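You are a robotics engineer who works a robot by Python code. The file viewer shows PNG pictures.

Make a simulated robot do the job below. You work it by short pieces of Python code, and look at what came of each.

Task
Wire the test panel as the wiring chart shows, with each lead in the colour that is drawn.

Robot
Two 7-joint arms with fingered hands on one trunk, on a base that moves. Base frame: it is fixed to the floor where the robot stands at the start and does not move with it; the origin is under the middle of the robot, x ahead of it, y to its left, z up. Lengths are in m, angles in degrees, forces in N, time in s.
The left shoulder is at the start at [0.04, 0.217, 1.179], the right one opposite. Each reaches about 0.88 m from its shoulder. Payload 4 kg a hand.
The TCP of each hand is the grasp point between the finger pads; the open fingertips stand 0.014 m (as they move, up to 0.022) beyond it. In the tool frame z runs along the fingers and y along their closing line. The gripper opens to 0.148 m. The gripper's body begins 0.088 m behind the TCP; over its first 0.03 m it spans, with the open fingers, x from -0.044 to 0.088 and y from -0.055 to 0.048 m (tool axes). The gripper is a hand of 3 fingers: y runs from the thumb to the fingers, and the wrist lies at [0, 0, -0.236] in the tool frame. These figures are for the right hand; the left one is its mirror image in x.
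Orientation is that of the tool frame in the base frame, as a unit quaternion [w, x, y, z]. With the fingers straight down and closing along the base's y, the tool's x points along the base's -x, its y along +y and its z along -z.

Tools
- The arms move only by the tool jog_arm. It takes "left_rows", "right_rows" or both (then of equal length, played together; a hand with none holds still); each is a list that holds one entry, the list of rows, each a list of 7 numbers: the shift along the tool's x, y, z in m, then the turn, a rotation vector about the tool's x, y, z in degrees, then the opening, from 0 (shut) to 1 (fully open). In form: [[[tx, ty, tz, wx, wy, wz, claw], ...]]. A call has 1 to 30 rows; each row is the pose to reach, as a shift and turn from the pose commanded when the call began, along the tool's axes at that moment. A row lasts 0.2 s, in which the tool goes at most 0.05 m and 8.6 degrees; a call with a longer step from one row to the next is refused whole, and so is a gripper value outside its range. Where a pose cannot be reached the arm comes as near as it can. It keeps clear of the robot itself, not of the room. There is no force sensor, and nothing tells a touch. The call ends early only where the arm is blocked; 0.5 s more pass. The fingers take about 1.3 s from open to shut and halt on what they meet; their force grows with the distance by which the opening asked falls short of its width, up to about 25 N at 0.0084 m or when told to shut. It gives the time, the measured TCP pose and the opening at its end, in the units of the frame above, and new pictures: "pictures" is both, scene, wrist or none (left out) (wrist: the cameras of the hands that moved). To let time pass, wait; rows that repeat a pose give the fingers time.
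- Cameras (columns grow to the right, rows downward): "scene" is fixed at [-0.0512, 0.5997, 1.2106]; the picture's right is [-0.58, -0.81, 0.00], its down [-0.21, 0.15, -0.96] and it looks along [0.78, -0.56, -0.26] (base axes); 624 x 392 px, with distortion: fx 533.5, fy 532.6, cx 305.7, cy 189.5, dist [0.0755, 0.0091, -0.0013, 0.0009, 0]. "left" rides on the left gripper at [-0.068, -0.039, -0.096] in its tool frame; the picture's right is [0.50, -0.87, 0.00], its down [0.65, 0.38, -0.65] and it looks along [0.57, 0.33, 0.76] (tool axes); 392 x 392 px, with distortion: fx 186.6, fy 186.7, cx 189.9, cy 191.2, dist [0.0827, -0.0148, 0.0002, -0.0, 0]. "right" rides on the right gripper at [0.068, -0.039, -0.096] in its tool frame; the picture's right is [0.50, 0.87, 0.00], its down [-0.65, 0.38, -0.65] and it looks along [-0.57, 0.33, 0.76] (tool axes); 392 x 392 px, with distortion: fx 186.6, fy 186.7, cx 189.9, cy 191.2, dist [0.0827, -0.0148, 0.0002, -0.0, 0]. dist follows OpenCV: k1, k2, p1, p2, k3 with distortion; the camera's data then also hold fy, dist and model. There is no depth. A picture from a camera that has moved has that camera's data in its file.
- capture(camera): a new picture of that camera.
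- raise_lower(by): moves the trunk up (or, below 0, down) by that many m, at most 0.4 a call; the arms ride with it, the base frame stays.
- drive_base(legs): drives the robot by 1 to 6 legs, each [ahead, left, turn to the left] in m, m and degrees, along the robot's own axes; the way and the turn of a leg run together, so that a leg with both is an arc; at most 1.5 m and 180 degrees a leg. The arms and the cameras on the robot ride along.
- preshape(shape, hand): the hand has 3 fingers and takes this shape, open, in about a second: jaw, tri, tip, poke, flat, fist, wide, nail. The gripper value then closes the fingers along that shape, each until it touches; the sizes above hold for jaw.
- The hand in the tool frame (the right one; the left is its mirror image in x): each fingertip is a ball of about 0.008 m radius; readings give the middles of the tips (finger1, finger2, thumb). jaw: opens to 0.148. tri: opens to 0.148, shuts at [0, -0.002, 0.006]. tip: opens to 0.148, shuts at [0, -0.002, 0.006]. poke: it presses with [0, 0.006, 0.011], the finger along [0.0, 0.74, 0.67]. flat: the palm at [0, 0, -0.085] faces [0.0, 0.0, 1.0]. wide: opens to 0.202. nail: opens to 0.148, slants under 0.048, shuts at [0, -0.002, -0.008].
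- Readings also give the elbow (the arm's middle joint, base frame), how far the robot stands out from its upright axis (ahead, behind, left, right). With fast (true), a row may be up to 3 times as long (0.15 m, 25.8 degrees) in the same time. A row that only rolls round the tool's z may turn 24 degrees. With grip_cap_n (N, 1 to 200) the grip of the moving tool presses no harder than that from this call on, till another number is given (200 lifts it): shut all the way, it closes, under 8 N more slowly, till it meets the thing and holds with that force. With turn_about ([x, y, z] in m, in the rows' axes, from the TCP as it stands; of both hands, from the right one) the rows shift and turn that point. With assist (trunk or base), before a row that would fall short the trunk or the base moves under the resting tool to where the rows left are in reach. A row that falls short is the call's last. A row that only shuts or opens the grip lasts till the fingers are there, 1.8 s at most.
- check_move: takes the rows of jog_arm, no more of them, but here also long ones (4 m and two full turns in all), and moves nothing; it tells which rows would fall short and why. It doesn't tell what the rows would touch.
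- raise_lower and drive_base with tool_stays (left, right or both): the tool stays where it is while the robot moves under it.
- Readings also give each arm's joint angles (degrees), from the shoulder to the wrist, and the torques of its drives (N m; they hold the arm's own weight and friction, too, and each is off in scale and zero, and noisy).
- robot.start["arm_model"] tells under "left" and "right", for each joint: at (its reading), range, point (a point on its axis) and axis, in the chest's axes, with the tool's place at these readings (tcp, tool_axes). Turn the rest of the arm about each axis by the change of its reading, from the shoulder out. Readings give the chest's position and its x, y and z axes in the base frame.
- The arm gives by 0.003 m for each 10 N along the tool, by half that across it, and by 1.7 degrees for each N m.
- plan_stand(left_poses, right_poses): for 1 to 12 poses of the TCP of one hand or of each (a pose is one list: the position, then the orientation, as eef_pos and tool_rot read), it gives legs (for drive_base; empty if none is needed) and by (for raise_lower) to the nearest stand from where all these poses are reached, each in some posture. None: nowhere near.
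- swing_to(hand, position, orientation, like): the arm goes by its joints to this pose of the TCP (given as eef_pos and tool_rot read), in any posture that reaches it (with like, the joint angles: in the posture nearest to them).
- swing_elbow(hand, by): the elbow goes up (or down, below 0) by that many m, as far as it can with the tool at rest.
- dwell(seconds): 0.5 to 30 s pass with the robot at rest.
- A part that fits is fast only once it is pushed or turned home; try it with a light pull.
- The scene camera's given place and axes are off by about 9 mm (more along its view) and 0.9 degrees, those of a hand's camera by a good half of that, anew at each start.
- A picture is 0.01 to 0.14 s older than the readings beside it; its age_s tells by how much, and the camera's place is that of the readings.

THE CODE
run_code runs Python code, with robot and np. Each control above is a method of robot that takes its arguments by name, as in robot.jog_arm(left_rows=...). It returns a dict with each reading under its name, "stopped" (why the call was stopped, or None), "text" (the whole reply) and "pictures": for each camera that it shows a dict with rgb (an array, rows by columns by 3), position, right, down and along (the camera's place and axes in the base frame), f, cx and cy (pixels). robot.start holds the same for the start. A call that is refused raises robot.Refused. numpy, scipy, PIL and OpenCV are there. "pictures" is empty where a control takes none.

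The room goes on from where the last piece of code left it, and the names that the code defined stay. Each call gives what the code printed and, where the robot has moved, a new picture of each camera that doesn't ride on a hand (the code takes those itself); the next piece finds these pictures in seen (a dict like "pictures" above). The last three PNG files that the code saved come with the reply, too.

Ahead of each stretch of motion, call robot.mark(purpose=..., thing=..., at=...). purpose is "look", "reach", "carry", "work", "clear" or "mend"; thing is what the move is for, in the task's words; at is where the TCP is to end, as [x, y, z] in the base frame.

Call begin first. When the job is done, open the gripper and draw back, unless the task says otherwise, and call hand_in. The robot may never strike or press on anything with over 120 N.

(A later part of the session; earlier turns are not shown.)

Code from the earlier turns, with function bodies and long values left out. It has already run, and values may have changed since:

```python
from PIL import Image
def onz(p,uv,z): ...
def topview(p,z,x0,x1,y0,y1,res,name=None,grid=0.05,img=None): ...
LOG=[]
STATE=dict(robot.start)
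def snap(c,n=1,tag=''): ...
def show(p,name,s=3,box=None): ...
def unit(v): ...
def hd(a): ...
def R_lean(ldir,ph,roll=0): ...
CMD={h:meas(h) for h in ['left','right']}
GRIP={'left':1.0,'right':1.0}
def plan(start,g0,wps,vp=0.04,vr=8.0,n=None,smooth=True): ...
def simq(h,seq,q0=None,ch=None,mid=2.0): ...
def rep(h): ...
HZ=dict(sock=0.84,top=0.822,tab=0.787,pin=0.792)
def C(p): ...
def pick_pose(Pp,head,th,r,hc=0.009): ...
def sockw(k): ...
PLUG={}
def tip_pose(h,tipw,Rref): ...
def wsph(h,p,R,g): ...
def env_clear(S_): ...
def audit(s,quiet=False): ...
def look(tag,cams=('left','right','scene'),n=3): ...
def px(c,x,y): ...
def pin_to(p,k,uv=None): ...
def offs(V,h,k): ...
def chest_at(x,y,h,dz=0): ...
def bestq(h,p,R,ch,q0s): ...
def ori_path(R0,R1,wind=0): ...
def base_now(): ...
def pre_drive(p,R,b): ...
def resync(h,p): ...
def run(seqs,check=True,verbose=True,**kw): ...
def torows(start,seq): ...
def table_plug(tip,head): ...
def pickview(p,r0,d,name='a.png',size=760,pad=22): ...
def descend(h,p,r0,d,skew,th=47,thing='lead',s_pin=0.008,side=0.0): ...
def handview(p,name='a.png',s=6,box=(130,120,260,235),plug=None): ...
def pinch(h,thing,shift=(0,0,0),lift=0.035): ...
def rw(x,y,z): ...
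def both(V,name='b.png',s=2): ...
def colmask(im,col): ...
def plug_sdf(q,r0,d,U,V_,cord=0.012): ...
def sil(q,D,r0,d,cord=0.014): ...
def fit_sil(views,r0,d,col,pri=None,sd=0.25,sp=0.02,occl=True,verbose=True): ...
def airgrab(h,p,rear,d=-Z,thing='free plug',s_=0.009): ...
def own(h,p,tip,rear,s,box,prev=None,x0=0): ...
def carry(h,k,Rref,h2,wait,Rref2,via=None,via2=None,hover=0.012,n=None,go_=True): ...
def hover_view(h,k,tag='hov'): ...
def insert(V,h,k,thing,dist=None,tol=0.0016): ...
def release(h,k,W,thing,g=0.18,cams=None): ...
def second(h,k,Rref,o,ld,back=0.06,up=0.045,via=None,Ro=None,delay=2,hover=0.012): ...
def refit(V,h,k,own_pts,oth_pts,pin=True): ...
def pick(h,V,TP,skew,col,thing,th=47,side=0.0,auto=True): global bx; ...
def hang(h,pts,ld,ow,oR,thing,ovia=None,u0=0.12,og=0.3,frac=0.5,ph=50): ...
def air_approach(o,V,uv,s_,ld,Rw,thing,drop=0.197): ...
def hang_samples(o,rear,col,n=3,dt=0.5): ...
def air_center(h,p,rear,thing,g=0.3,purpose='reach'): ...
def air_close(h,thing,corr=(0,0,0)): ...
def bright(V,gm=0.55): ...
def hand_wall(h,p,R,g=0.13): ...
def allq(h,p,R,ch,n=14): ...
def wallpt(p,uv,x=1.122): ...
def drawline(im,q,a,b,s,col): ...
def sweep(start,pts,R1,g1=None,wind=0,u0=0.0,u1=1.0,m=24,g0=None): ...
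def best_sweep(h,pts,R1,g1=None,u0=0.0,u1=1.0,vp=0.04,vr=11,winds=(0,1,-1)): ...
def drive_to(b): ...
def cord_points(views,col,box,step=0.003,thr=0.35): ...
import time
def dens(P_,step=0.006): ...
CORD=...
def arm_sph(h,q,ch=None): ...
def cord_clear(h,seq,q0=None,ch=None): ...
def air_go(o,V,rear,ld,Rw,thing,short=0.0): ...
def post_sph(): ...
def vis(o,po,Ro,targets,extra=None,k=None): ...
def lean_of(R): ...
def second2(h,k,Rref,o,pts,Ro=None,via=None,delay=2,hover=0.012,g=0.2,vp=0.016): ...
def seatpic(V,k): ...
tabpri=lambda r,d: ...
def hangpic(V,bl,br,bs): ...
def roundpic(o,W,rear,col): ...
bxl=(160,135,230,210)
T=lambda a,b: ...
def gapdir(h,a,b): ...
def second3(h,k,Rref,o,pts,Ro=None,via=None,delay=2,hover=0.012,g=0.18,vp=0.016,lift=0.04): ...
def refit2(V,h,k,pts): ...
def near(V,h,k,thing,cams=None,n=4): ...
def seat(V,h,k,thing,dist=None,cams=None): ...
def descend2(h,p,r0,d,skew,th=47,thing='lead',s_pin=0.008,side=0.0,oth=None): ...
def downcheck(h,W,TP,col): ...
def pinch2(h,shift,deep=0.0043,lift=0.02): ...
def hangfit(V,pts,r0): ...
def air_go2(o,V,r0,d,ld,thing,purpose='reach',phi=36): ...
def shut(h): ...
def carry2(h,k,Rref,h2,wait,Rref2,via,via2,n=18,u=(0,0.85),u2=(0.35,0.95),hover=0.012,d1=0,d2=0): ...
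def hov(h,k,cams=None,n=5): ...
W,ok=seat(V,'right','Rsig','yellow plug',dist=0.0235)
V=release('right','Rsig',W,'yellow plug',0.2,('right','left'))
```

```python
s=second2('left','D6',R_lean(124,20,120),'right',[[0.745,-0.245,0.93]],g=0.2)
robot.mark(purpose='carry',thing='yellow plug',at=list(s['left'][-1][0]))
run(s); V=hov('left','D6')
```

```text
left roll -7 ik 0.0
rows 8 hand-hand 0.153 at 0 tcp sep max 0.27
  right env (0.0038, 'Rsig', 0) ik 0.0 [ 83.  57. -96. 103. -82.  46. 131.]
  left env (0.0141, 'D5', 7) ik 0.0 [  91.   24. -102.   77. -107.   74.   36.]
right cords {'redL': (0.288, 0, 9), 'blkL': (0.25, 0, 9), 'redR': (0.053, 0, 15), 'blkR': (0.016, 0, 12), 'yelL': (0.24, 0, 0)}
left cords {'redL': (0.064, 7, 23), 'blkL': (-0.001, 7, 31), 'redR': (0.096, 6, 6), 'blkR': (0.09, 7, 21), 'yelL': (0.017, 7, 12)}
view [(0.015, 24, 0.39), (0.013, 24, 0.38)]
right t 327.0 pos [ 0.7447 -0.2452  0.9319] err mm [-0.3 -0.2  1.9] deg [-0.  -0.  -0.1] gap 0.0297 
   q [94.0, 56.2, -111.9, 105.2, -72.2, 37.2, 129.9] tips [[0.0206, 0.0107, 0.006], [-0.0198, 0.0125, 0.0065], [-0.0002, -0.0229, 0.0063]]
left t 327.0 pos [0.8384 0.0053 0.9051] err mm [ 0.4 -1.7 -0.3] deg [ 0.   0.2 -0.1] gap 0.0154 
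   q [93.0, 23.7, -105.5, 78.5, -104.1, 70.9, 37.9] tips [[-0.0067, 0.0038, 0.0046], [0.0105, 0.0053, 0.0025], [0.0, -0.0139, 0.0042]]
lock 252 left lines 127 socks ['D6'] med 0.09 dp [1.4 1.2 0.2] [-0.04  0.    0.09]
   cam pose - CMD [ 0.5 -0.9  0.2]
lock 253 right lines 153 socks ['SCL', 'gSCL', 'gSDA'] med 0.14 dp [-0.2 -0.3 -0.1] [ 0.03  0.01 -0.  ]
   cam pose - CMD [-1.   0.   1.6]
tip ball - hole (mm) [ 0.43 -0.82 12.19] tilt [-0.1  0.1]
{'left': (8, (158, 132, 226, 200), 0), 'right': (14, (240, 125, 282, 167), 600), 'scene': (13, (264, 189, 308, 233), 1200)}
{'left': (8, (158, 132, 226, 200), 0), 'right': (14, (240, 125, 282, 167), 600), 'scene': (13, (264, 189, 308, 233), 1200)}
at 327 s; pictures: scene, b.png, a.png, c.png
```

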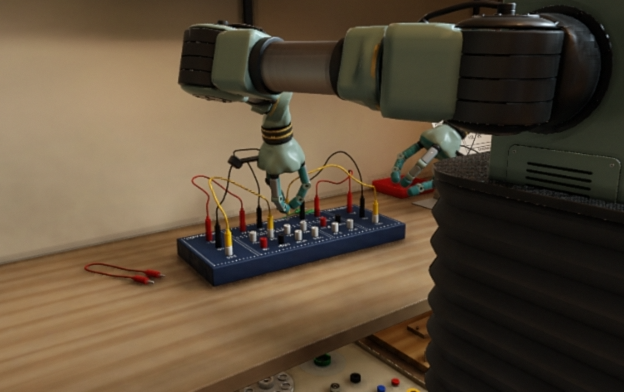

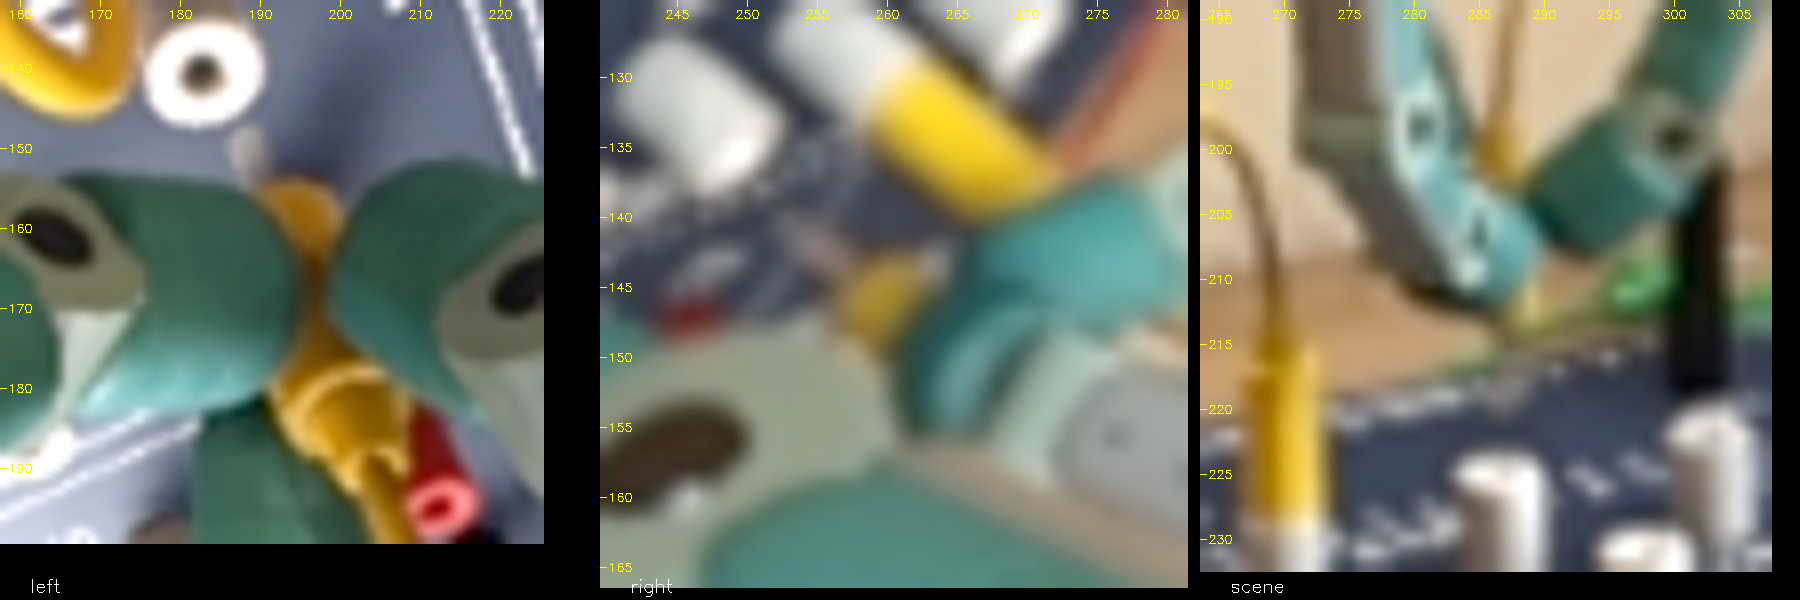

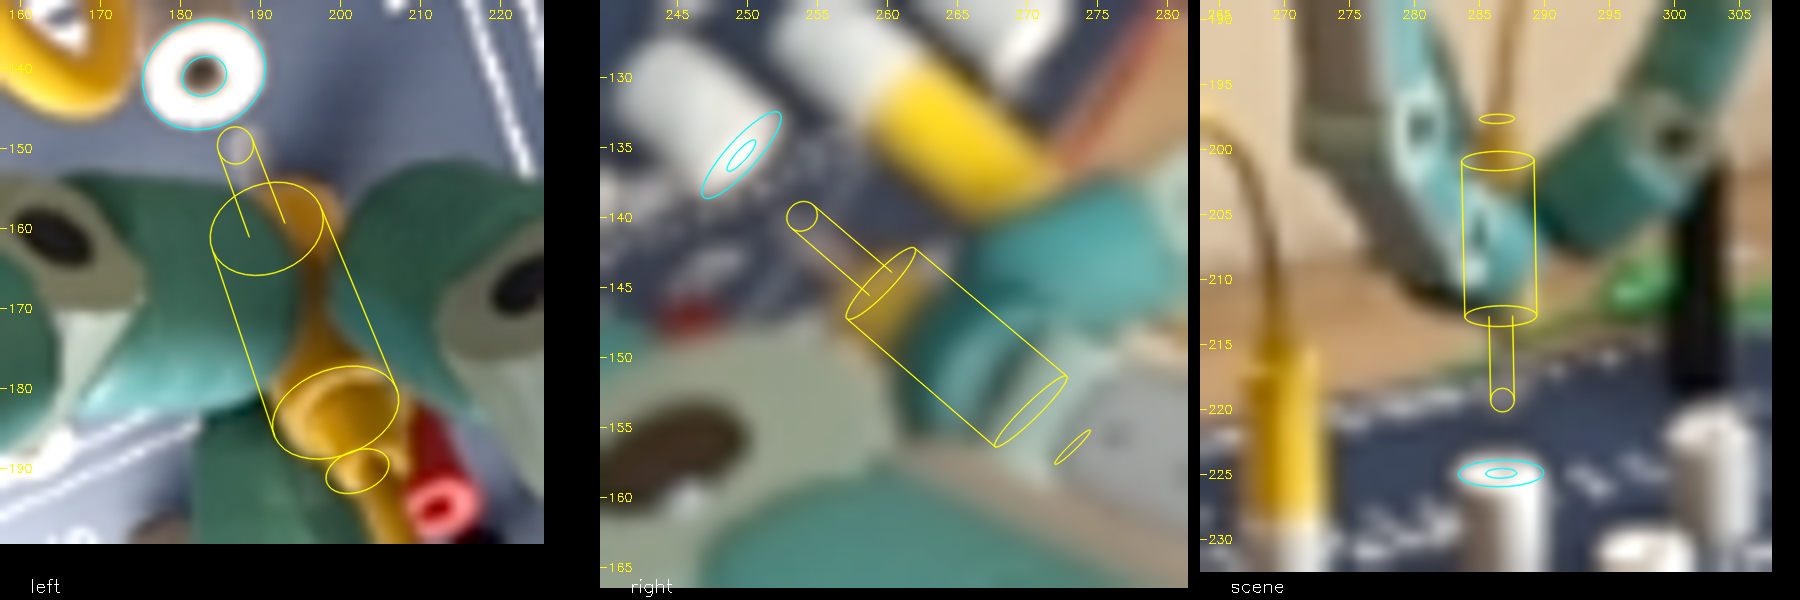

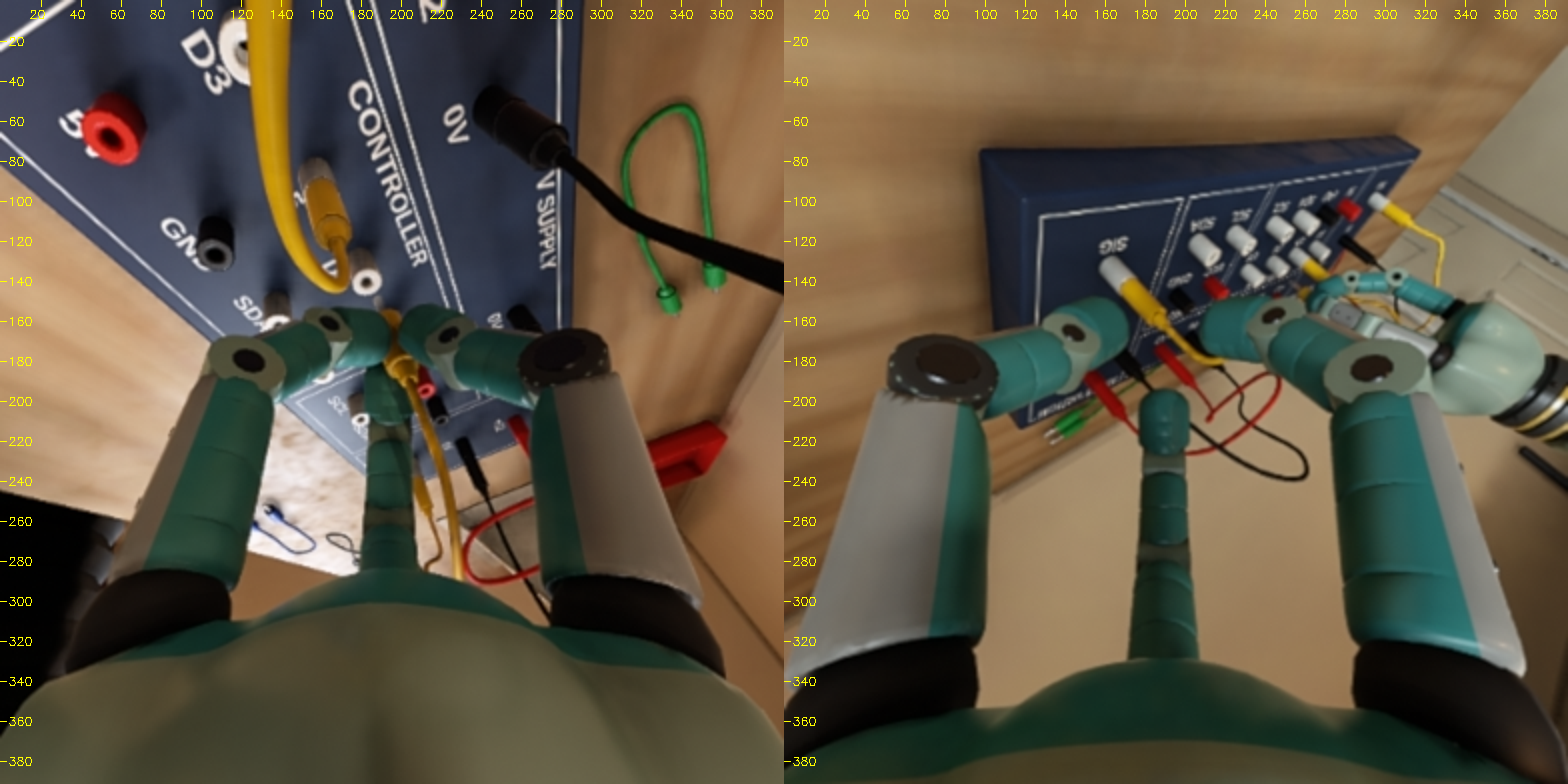

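```python
pin_to(V['left'],'D6',np.array(px('left',202,74)))
refit2(V,'left','D6',{'left':{'tip':(247,146),'rear':(347,412),'relief':(372,470)},'right':{'tip':(800,235),'front':(868,292)},'scene':{'axis':(1505,390),'axis2':(1501,140)}})
V=near(V,'left','D6','yellow plug',('left','scene'))
```

```text
left socket residual [0. 0.]
rear [ 3.7 -3.5 -3.3] d [-0.233  0.148  0.961] phi 16.0 tipball [-5.6  2.5 35.4] sd 0.47 res [ 0.3  0.   0.5  0.5 -0.2  0.4 -1.1 -1.7  0.6  0.2 -0.5 -0.6 -1.1  0.4  0.  -0.   0.   0.4 -0.5  0. ]
tip ball - hole (mm) [ 1.63 -1.77 12.62] tilt [ 0.  -0.1]
lock 255 left lines 125 socks ['SCL'] med 0.1 dp [ 0.6 -0.7 -1.4] [-0.04  0.    0.06]
   cam pose - CMD [ 0.6 -0.3  0.3]
tip ball - hole (mm) [-0.01  0.66  3.47] tilt [-0.1 -0.1]
   tq [20.9, 0.46, 5.39, -0.69, -0.07, -0.15, -0.05]
{'left': (11, (166, 139, 226, 199), 0), 'right': (14, (240, 125, 282, 167), 600), 'scene': (17, (266, 193, 306, 233), 700)}
{'left': (11, (166, 139, 226, 199), 0), 'right': (14, (240, 125, 282, 167), 600), 'scene': (17, (266, 193, 306, 233), 700)}
at 328 s; pictures: scene, b.png, a.png
```

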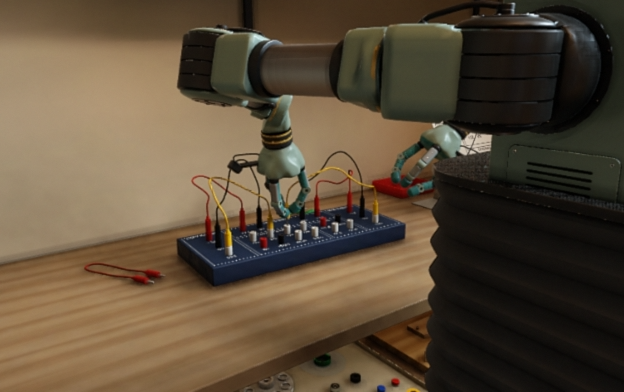

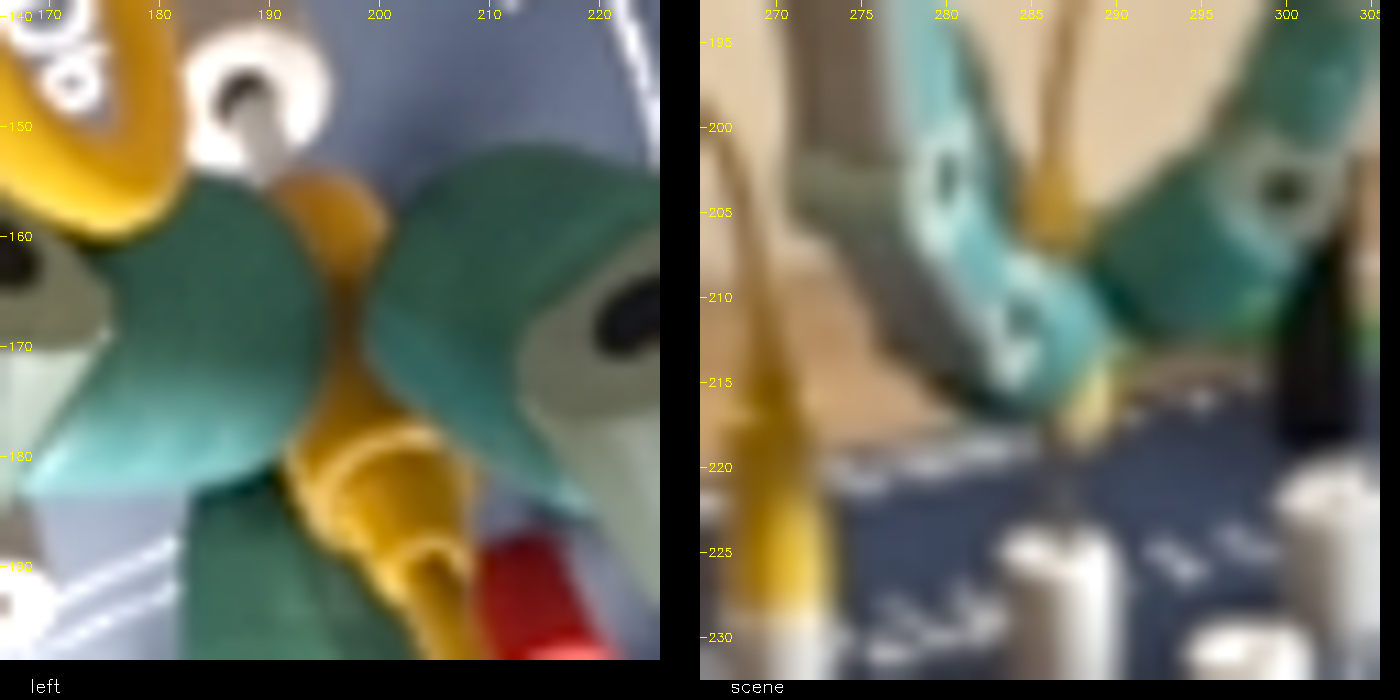

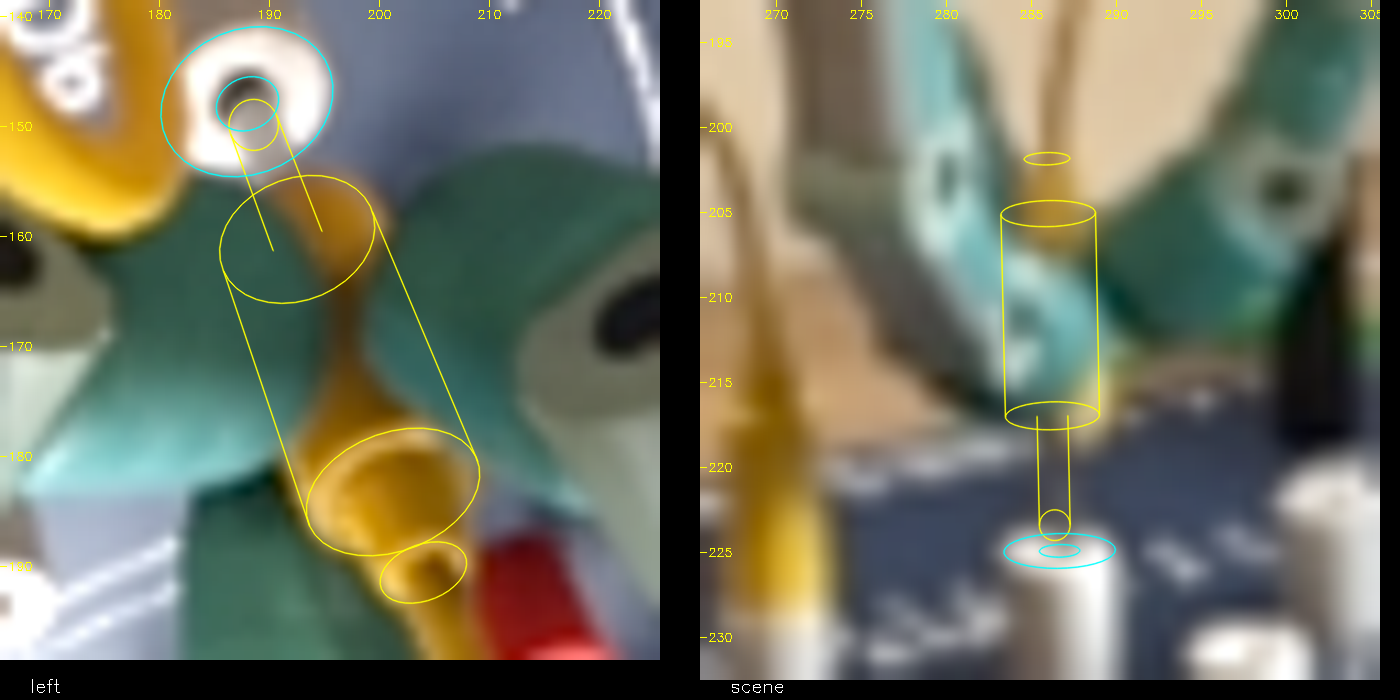

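```python
pin_to(V['left'],'D6',np.array(px('left',246,100)))
refit2(V,'left','D6',{'left':{'tip':(258,120),'rear':(385,490),'relief':(425,572)},'scene':{'tip':(1065,530),'front':(1066,425),'axis2':(1053,190)}})
W,ok=seat(V,'left','D6','yellow plug',cams=('left','scene'))
```

```text
left socket residual [0. 0.]
rear [ 4.4 -3.1 -2. ] d [-0.235  0.137  0.962] phi 15.7 tipball [-5.   2.4 36.7] sd 0.55 res [-0.1  0.4  0.9 -0.  -0.8 -0.5 -0.8 -0.  -0.7 -0.4  0.4  0.2  0.6 -0.  -0.2  0.   0.3  0.2  0.7]
tip ball - hole (mm) [ 0.19 -0.42  2.46] tilt [0.6 0.1]
lock 257 left lines 123 socks ['SCL'] med 0.07 dp [1.4 0.2 0.2] [-0.06  0.01  0.05]
   cam pose - CMD [ 0.7 -0.4  1.2]
tip ball - hole (mm) [ 0.23  0.08 -3.18] tilt [ 0.7 -0.1]
   tips [[-0.0072, 0.0023, 0.0042], [0.0105, 0.0053, 0.0025], [0.0, -0.0139, 0.0042]] tq [19.9, -0.4, 4.31, -1.26, -0.15, -0.01, -0.08]
lock 258 left lines 118 socks ['SCL', 'gG'] med 0.09 dp [0.9 0.3 1.1] [-0.04  0.05  0.04]
   cam pose - CMD [ 1.2 -0.7  9.6]
tip ball - hole (mm) [  1.09  -0.38 -16.27] tilt [ 1.2 -0.3]
   tips [[-0.0071, 0.0023, 0.0033], [0.01, 0.0043, 0.0031], [0.0, -0.0139, 0.0042]] tq [11.48, -0.24, 0.82, -1.29, -0.45, 0.43, -0.17]
{'left': (10, (167, 141, 225, 199), 0), 'right': (14, (240, 125, 282, 167), 600), 'scene': (15, (267, 202, 305, 240), 600)}
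give [ 1.2 -0.7  9.6]
at 332 s; pictures: scene, a.png
```

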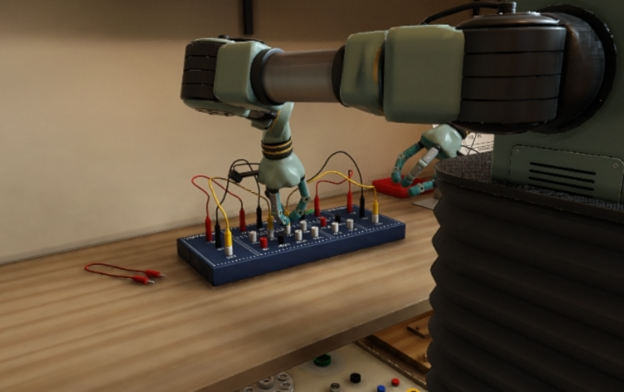

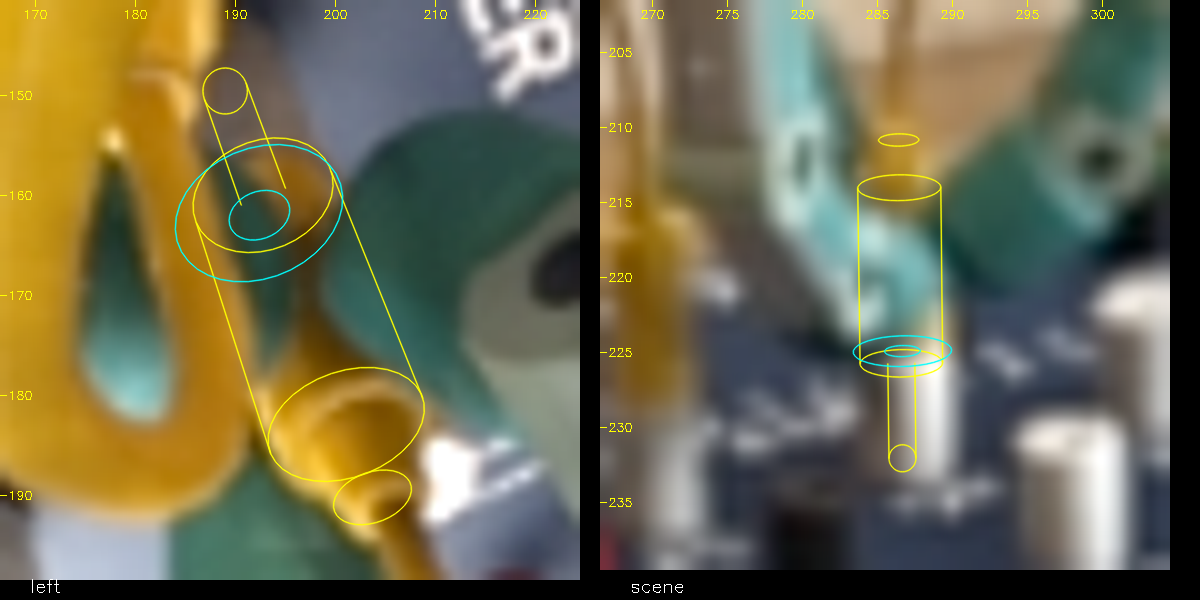

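```python
V=release('left','D6',W,'yellow plug',0.22,('left','scene')); seatpic(V,'D6'); print(STATE['left_fingertips'])
q=C(LOG[207]); topview(C(LOG[192]),HZ['pin'],0.78,1.05,0.2,0.47,0.0004,'a.png')
for tip_,hd_ in (((0.8454,0.2936),-152),((0.8593,0.2667),-152)):
  TP=table_plug(tip_,hd_)
  for sk in (0,10,18):
    pg,Rg=pick_pose(TP[0]+0.008*TP[1],hd_+sk,45,0.0178,0.009); print(tip_,sk,env_clear(wsph('left',pg,Rg,0.13)),(pg-0.236*Rg[:,2]).round(3))
    for b in ((0.225,0.3,-45),(0.225,0.4,-45),(0.225,0.5,-45),(0.235,0.35,-30)):
        print('    ',b,allq('left',pg,Rg,chest_at(*b),4))
```

```text
lock 260 left lines 122 socks ['GND', 'SCL', 'gG'] med 0.1 dp [ 0.   1.9 -0.6] [-0.02  0.06  0.08]
   cam pose - CMD [-0.3 -0.1  0. ]
[[-0.0205, 0.012, 0.0054], [0.0202, 0.0121, 0.0064], [0.0008, -0.0235, 0.0058]]
(0.8454, 0.2936) 0 {'tab': 0.0013, 'wall': 0.0442, 'panel': 0.0746} [1.021 0.387 0.986]
     (0.225, 0.3, -45) []
     (0.225, 0.4, -45) []
     (0.225, 0.5, -45) []
     (0.235, 0.35, -30) []
(0.8454, 0.2936) 10 {'tab': 0.0013, 'wall': 0.0598, 'panel': 0.079} [1.005 0.411 0.986]
     (0.225, 0.3, -45) [array([  67.,   57.,  -92.,   38.,  -78.,  112., -162.])]
     (0.225, 0.4, -45) [array([  68.,   45.,  -88.,   28.,  -82.,  113., -157.]), array([  80.,   41., -138.,   28., -150., -106.,   82.])]
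     (0.225, 0.5, -45) []
     (0.235, 0.35, -30) []
(0.8454, 0.2936) 18 {'tab': 0.0013, 'wall': 0.0752, 'panel': 0.0774} [0.99  0.428 0.986]
     (0.225, 0.3, -45) [array([  66.,   63.,  -93.,   48.,  -68.,  100., -149.])]
     (0.225, 0.4, -45) [array([  67.,   52.,  -87.,   43.,  -73.,   98., -140.])]
     (0.225, 0.5, -45) [array([  67.,   33.,  -69.,   19.,  -96.,  108., -145.])]
     (0.235, 0.35, -30) [array([  71.,   25.,  -88.,   11.,  -89.,  119., -163.])]
(0.8593, 0.2667) 0 {'tab': 0.0013, 'wall': 0.0303, 'panel': 0.0485} [1.035 0.36  0.986]
     (0.225, 0.3, -45) []
     (0.225, 0.4, -45) []
     (0.225, 0.5, -45) []
     (0.235, 0.35, -30) []
(0.8593, 0.2667) 10 {'tab': 0.0013, 'wall': 0.0459, 'panel': 0.0531} [1.019 0.384 0.986]
     (0.225, 0.3, -45) [array([  76.,   46., -138.,   22., -146., -116.,   81.])]
     (0.225, 0.4, -45) []
     (0.225, 0.5, -45) []
     (0.235, 0.35, -30) []
(0.8593, 0.2667) 18 {'tab': 0.0013, 'wall': 0.0613, 'panel': 0.0514} [1.004 0.401 0.986]
     (0.225, 0.3, -45) [array([  61.,   57.,  -77.,   39.,  -84.,  108., -151.]), array([  53.,   54.,  -52.,   39., -105.,  117., -151.])]
     (0.225, 0.4, -45) [array([  66.,   43.,  -78.,   28.,  -85.,  107., -147.])]
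     (0.225, 0.5, -45) []
     (0.235, 0.35, -30) []
at 334 s; pictures: scene, seat.png, a.png
```

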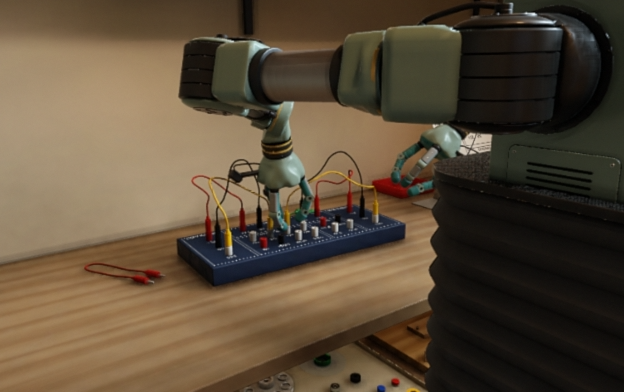

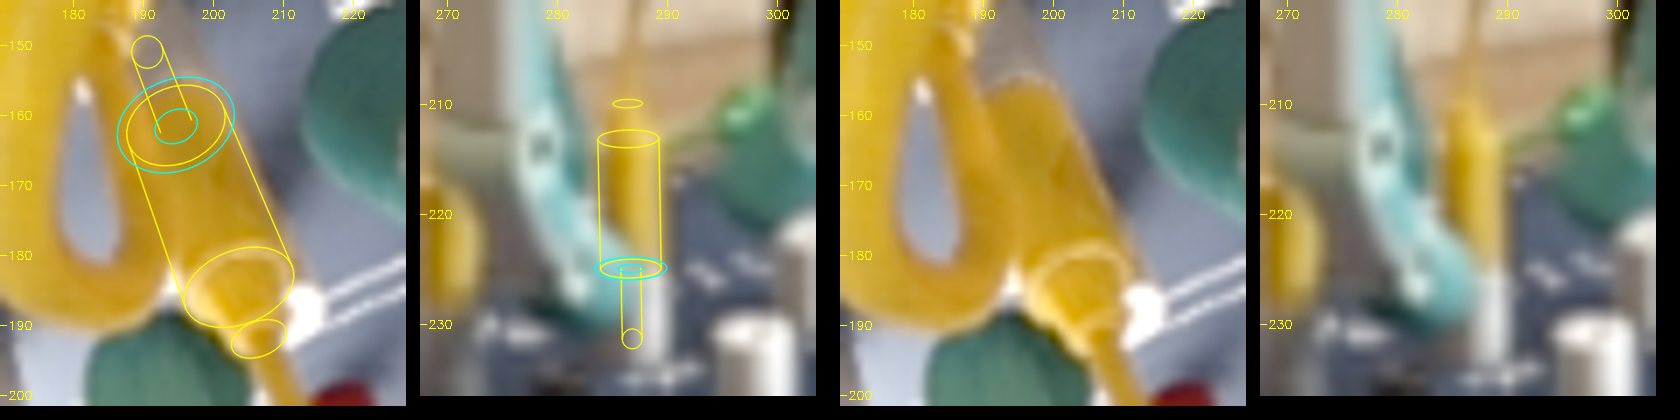

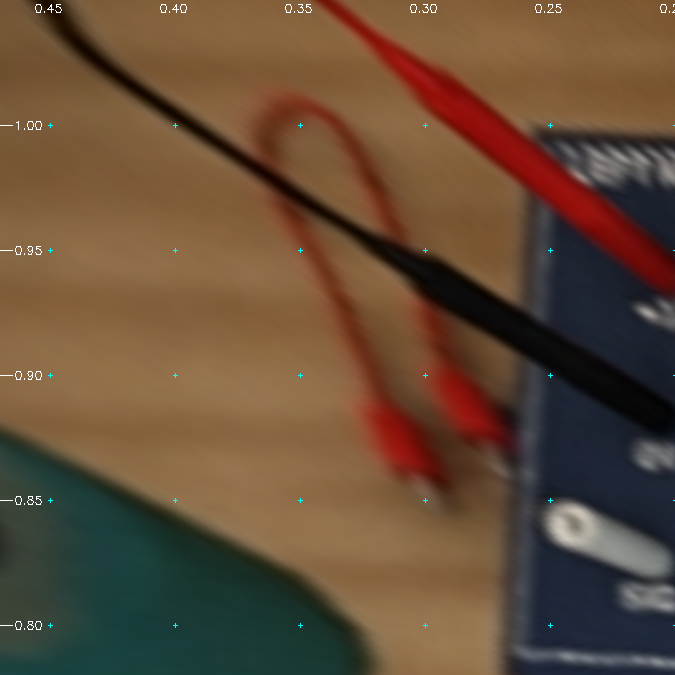

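```python
CORD['yelR']=dens([(0.84,0.005,0.89),(0.842,0.003,0.93),(0.835,-0.05,0.975),(0.82,-0.11,0.965),(0.795,-0.17,0.925),(0.785,-0.196,0.915),(0.785,-0.196,0.89)])
TP=table_plug((0.8454,0.2936),-152); sk=13; b4=(0.225,0.30,-45)
pg,Rg=pick_pose(TP[0]+0.008*TP[1],-152+sk,45,0.0178,0.009); ph=pg-0.02*TP[1]+[0,0,0.06]
print(allq('left',pg,Rg,chest_at(*b4),6),allq('left',ph,Rg,chest_at(*b4),6))
pp,Rp=pre_drive(ph,Rg,b4); print(pp)
p0,R0=CMD['left']; p1=p0+0.008*hd(126)+[0,0,0.045]
best=None
for wind in (0,1,-1):
    w=sweep((p1,R0),[[0.815,0.025,1.02],[0.72,0.13,1.06],[0.675,0.30,1.0],pp],Rp,0.15,wind,0.2,0.95,g0=0.22)
    a=plan(CMD['left'],GRIP['left'],[(p1,R0,0.22)]+w,vp=0.035,vr=11); Q,e=simq('left',a); print(wind,ori_path(R0,Rp,wind)[1],len(a),e,Q[-1].round(0))
    if best is None or e<best[0]: best=(e,a)
a=best[1]
Rw=R_lean(262,38,0); b=plan(CMD['right'],GRIP['right'],best_sweep('right',[[0.70,-0.20,0.965],rw(0.44,0.02,0.965)],Rw,0.3),vp=0.028)
s={'left':a,'right':b}; audit(s)
for h in s: cord_clear(h,s[h])
print(robot.check_move(**{h+'_rows':[torows(CMD[h],(list(s[h])+[s[h][-1]]*30)[:len(a)])] for h in s})['text'][:500])
```

```text
[array([  56.,   59.,  -67.,   42.,  -94.,  115., -156.]), array([  84.,   55., -140.,   42., -157., -100.,   75.])] [array([  72.,   61.,  -88.,   41.,  -85.,  118., -159.])]
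[0.6838 0.4051 0.8796]
0 93.65630793731741 20 0.024511580759704554 [  71.   61.  -88.   40.  -84.  118. -159.]
1 453.6563079373174 49 722.7782667462905 [  70.   61.  -85.   40.  -87.  118. -159.]
-1 -266.3436920626826 32 240.8312054433878 [  95.   56. -143.   43.  -37.  104.  168.]
right roll -10 ik 0.0
rows 20 hand-hand 0.159 at 5 tcp sep max 0.472
  left env (0.0048, 'D6', 0) ik 0.0 [  71.   61.  -88.   40.  -84.  118. -159.]
  right env (0.0536, 'Rsig', 0) ik 0.0 [  78.   34.  -82.  117. -117.   68.  162.]
left cords {'redL': (0.053, 0, 23), 'blkL': (0.002, 0, 31), 'redR': (0.097, 0, 6), 'blkR': (0.092, 0, 21), 'yelL': (0.007, 0, 31), 'yelR': (0.01, 1, 18)}
right cords {'redL': (0.245, 9, 12), 'blkL': (0.212, 9, 12), 'redR': (0.08, 4, 12), 'blkR': (0.075, 0, 10), 'yelL': (0.175, 9, 12), 'yelR': (0.045, 0, 9)}
every row is in reach
left fingertips at the last pose, as now bent (base frame): [[0.705, 0.407, 0.866], [0.665, 0.41, 0.866], [0.683, 0.383, 0.892]]
right fingertips at the last pose, as now bent (base frame): [[0.647, -0.043, 0.968], [0.686, -0.048, 0.968], [0.663, -0.072, 0.947]]
at 334 s; pictures: scene
```

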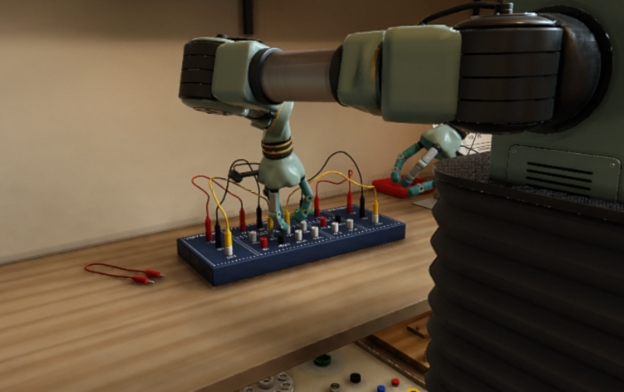

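```python
Rw=R_lean(278,38,0); b=plan(CMD['right'],GRIP['right'],best_sweep('right',[[0.70,-0.20,0.965],rw(0.455,-0.015,0.965)],Rw,0.3),n=14)
s={'left':a,'right':b}; audit(s)
robot.mark(purpose='reach',thing='red lead',at=list(pg))
run(s); V0=look('predrive',('scene','right'),n=3); show(V0['scene'],'s.png',4,(160,120,420,300))
drive_to(b4)
V=look('prepick',('left',),n=3); pickview(V['left'],*TP); rep('left')
```

```text
right roll -22 ik 0.0
rows 20 hand-hand 0.193 at 1 tcp sep max 0.506
  left env (0.0048, 'D6', 0) ik 0.0 [  71.   61.  -88.   40.  -84.  118. -159.]
  right env (0.0525, 'Rsig', 0) ik 0.0 [ 84.  36. -88. 106. -93.  67. 127.]
left t 339.3 pos [0.6842 0.4064 0.8787] err mm [ 0.4  1.3 -0.9] deg [-0.2 -0.2 -0. ] gap 0.0231 
   q [79.1, 61.8, -106.0, 42.8, -70.4, 111.6, -159.0] tips [[-0.0166, 0.0091, 0.0061], [0.0163, 0.0094, 0.0058], [-0.0002, -0.02, 0.006]]
right t 339.3 pos [ 0.6796 -0.0935  0.9665] err mm [-0.4  0.   1.5] deg [ 0.  -0.  -0.1] gap 0.0423 
   q [99.6, 35.2, -109.8, 107.4, -74.5, 49.1, 125.6] tips [[0.0255, 0.0148, 0.0061], [-0.0261, 0.0148, 0.0066], [0.0005, -0.0303, 0.0054]]
lock 263 right lines 96 socks ['D3', 'SDA'] med 0.16 dp [-1.5  1.4 -0.1] [0.05 0.03 0.02]
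   cam pose - CMD [-1.1  0.5  0.8]
drive 1 legs -> [0.2269, 0.3067, -44.6] None
lock 264 left lines 29 socks [] med 0.05 dp [ 0.7 -0.6 -0.6] [-0.   -0.04  0.04]
   cam pose - CMD [-2.4  0.1 -0.8]
9 (125, 106, 207, 188)
left t 342.3 pos [0.8888 0.326  0.8775] err mm [-2.2 -1.4 -1.1] deg [0. 0. 0.] gap 0.0231 
   q [79.0, 61.8, -106.0, 42.7, -70.4, 111.6, -159.0] tips [[-0.0166, 0.0091, 0.0061], [0.0163, 0.0094, 0.0058], [-0.0002, -0.02, 0.006]]
at 342 s; pictures: scene, s.png, a.png
```

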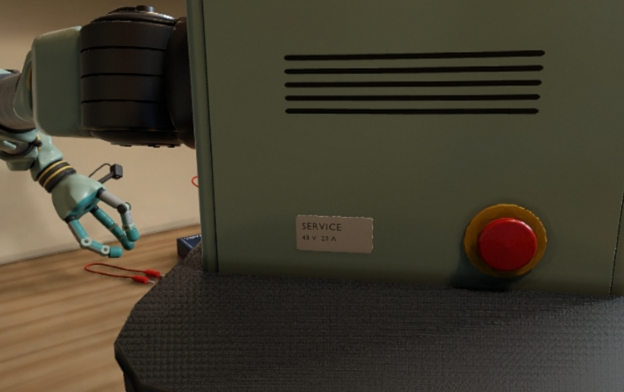

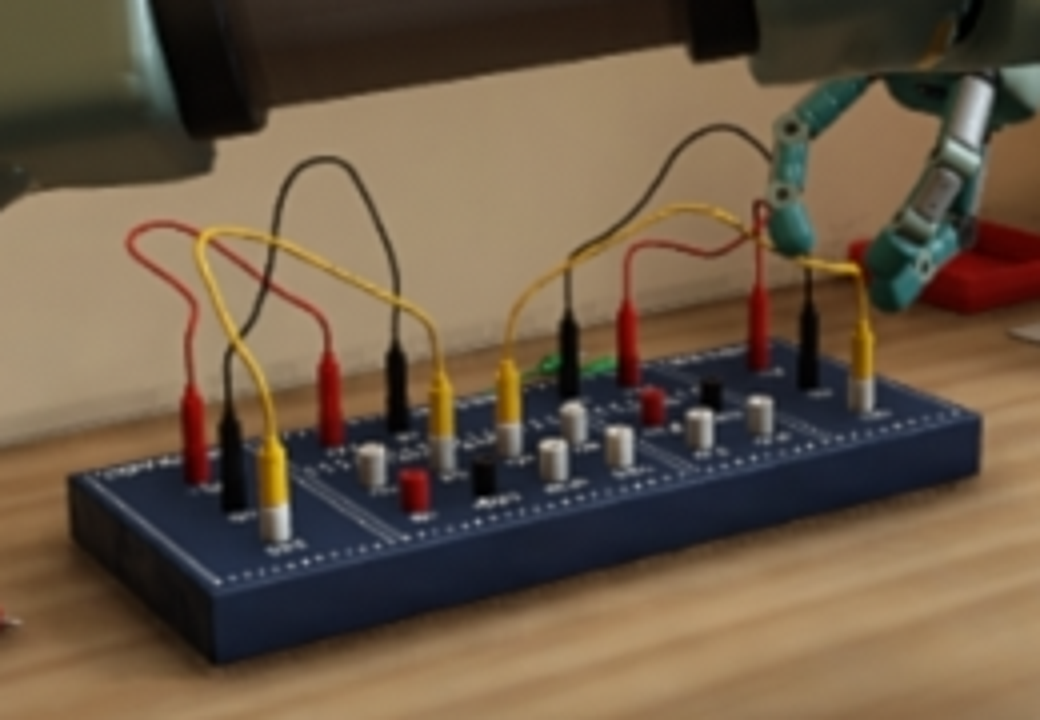

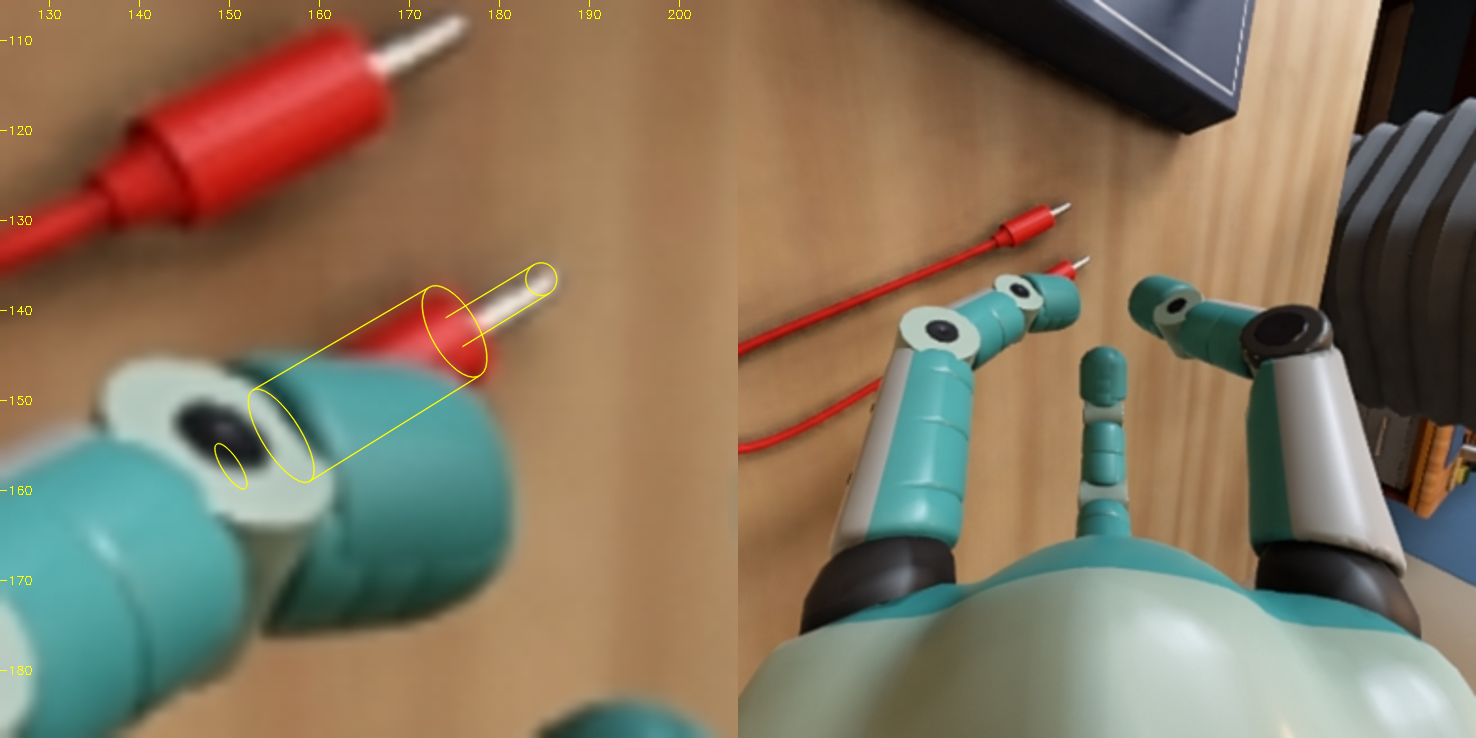

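```python
q=C(V['left']); a=onz(q,np.array([186.8,135.5]),HZ['pin'])[0]; o_=fit_sil([q],*table_plug((0.8593,0.2667),-152),'red',pri=tabpri,sp=0.004,sd=0.08)
TP=table_plug(a[:2],-152); TP=fit_sil([q],*TP,'red',pri=tabpri,sp=0.002,sd=0.02); print(a,TP[0]+0.042*TP[1],np.degrees(np.arctan2(TP[1][1],TP[1][0])))
W=descend2('left',V['left'],TP[0],TP[1],sk,th=46,thing='red lead'); sh=downcheck('left',W,TP,'red'); print(sh); rep('left')
```

```text
sil fit rear [0.8959 0.2874 0.8054] d [-0.885 -0.466 -0.   ]
sil fit rear [0.8807 0.3132 0.8053] d [-0.883 -0.47  -0.002]
[0.844  0.2933 0.8054] [0.8436 0.2935 0.8052] -151.99232507984817
lock 265 left lines 19 socks [] med 0.07 dp [-0.2  1.2 -0.2] [ 0.02 -0.01 -0.04]
   cam pose - CMD [ 0.8 -0.8  0.5]
plug rear in tool (by pose) [-0.7 17.4  3.3] [[-0.0148, 0.0084, 0.0063], [0.0161, 0.0092, 0.0058], [-0.0005, -0.0173, 0.0055]]
pinch along 10.8 lateral 0.9 height 9.5 mm
[ 0.0015  0.0013 -0.0005]
left t 344.3 pos [0.8728 0.305  0.8196] err mm [ 0.7 -3.1 -0. ] deg [ 0.  -0.1 -0.2] gap 0.0199 
   q [70.4, 57.7, -103.0, 40.3, -65.7, 105.5, -159.4] tips [[-0.0148, 0.0084, 0.0063], [0.0161, 0.0092, 0.0058], [-0.0005, -0.0173, 0.0055]]
at 344 s; pictures: scene, a.png
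```

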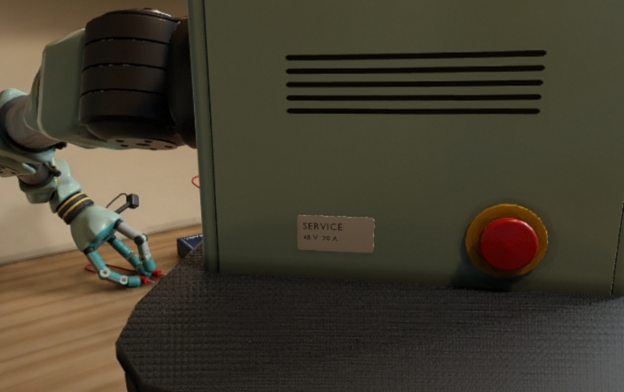

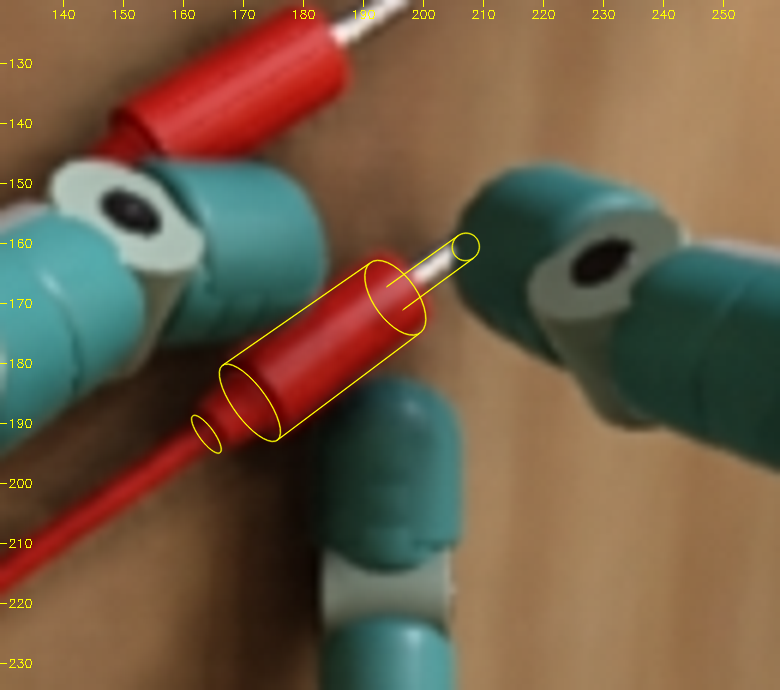

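```python
pa=pinch2('left',sh*[0.6,0.6,1])
refL=(np.array([0.0,0.0126,-0.0001]),unit([0.024,-0.707,0.707]))
Image.fromarray(np.hstack([handview(pa,None,8,bxl,refL),handview(pa,None,8,bxl)])).save('a.png')
```

```text
[[-0.0099, 0.0009, 0.0033], [0.0104, 0.0003, 0.0032], [0.0005, -0.0039, -0.0002]] 0.0126 [13.5, 4.29, 3.0, -1.12, 0.33, 0.41, -0.04]
at 346 s; pictures: scene, a.png
```

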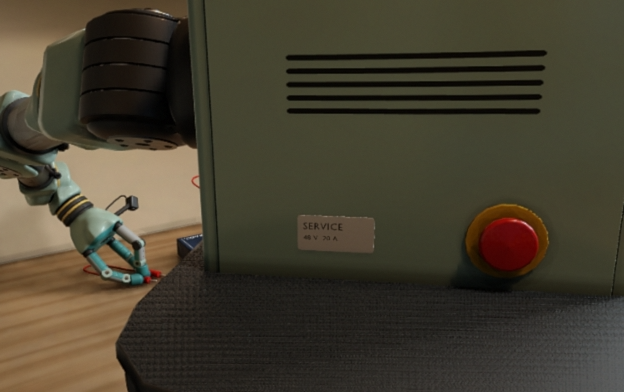

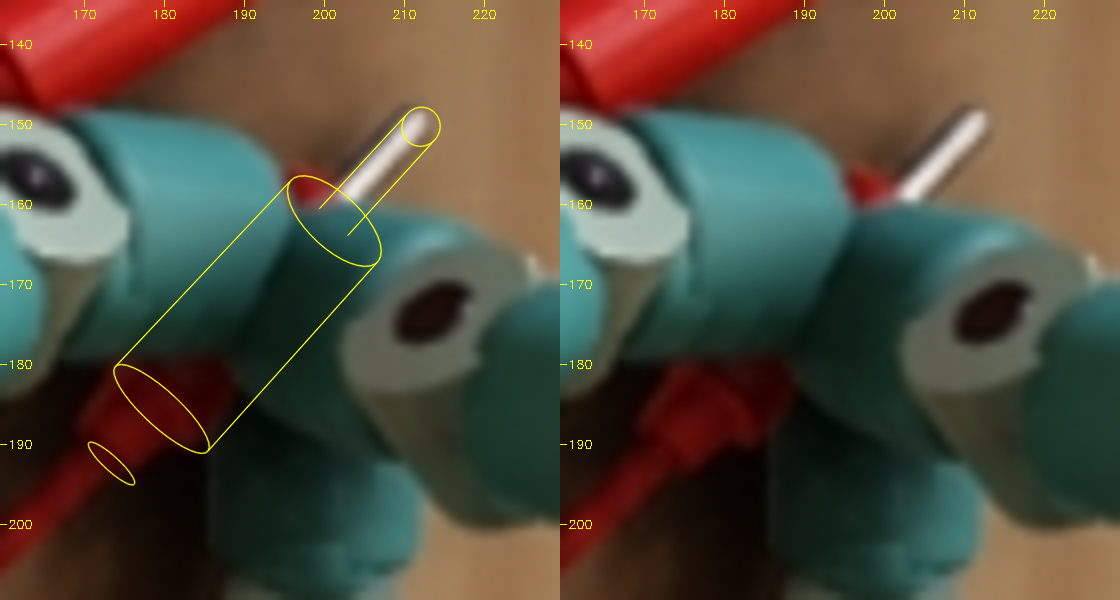

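```python
own('left',pa,(412,123),(155,398),8,bxl,prev=refL)
hb=base_now()[1]; p0=CMD['left'][0]; pH=rw(0.475,0.19,1.13); print(pH)
wl=best_sweep('left',[p0+[0,0,0.05],[0.855,0.315,1.04],[0.77,0.305,1.14],[0.705,0.22,1.135],pH],R_lean(108+hb,46),0,0.08,1.0)
a=plan(CMD['left'],0,wl,vp=0.028,vr=10.5); s={'left':a}; audit(s); cord_clear('left',a); print(simq('left',a)[0][::4].round(0)); print([(x[0]-0.236*x[1][:,2]).round(2).tolist() for x in a[::3]])
```

```text
rear [-0.2 13.1  1.4] d [ 0.035 -0.698  0.715] phi 44.3 tipball [  1.2 -14.9  30.1] sd 1.09 res [ 0.1 -0.   0.1  0.3 -0.4  0.3  0.2  0.2  0.2 -0.1  0.3  0.7]
[0.6985 0.1084 1.13  ]
left roll -196 ik 0.0
rows 23 hand-hand 0.209 at 22 tcp sep max 0.493
  left env (0.0107, 'tab', 0) ik 0.0 [ 89.  63. -67. 111. -88.  80. 134.]
left cords {'redL': (0.112, 1, 31), 'blkL': (0.133, 2, 21), 'redR': (0.302, 22, 0), 'blkR': (0.303, 22, 3), 'yelL': (0.137, 4, 21), 'yelR': (0.243, 22, 0)}
[[  69.   58.  -98.   40.  -70.  108. -159.]
 [  76.   69.  -87.   60.  -80.  109. -116.]
 [  85.   76.  -80.   72.  -85.  115.  -65.]
 [  89.   83.  -70.   92.  -83.  112.   -5.]
 [  87.   80.  -64.  109.  -79.   95.   59.]
 [  88.   68.  -65.  112.  -85.   83.  117.]]
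[[1.0, 0.42, 0.99], [0.99, 0.43, 1.07], [0.98, 0.43, 1.15], [0.95, 0.44, 1.22], [0.89, 0.44, 1.28], [0.83, 0.4, 1.3], [0.79, 0.34, 1.3], [0.78, 0.27, 1.29]]
at 346 s; pictures: none, as the robot has not moved
```

```python
robot.mark(purpose='carry',thing='red lead',at=list(pH))
run(s); pl=snap('left',1,'hangchk'); print(STATE['left_fingertips'])
if STATE['left_finger_gap']>0.009:
    b5=(0.225,-0.04,0); robot.mark(purpose='carry',thing='red lead',at=list(np.array([b5[0],b5[1],0])+[0.475,0.19,1.13]))
    drive_to(b5); time.sleep(3.3)
V=look('hang9',('left','right','scene'),n=1); both(V); handview(V['left'],'a.png',8,bxl,PLUG['left']);
```

```text
left t 351.9 pos [0.6991 0.1061 1.1304] err mm [ 0.6 -2.3  0.4] deg [-0.2  0.  -0.1] gap 0.0128 
   q [111.3, 64.6, -97.1, 111.4, -73.9, 66.2, 131.8] tips [[-0.0098, 0.0021, 0.0025], [0.0104, 0.0003, 0.0032], [-0.0004, -0.0027, -0.0004]]
[[-0.0098, 0.0021, 0.0025], [0.0104, 0.0003, 0.0032], [-0.0004, -0.0027, -0.0004]]
drive 1 legs -> [0.2156, -0.0459, -0.1] None
lock 268 left lines 259 socks ['D3', 'D9', '5V', 'SDA', 'SCL'] med 0.18 dp [ 0.1 -0.3 -0.4] [-0.01 -0.03 -0.06]
   cam pose - CMD [ 3.3  5.  -0. ]
lock 269 right lines 72 socks ['D3', 'GND'] med 0.17 dp [-0.7 -0.1 -0.6] [0.   0.08 0.02]
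   cam pose - CMD [ 3.2  2.7 -0.2]
at 357 s; pictures: scene, b.png, a.png
```

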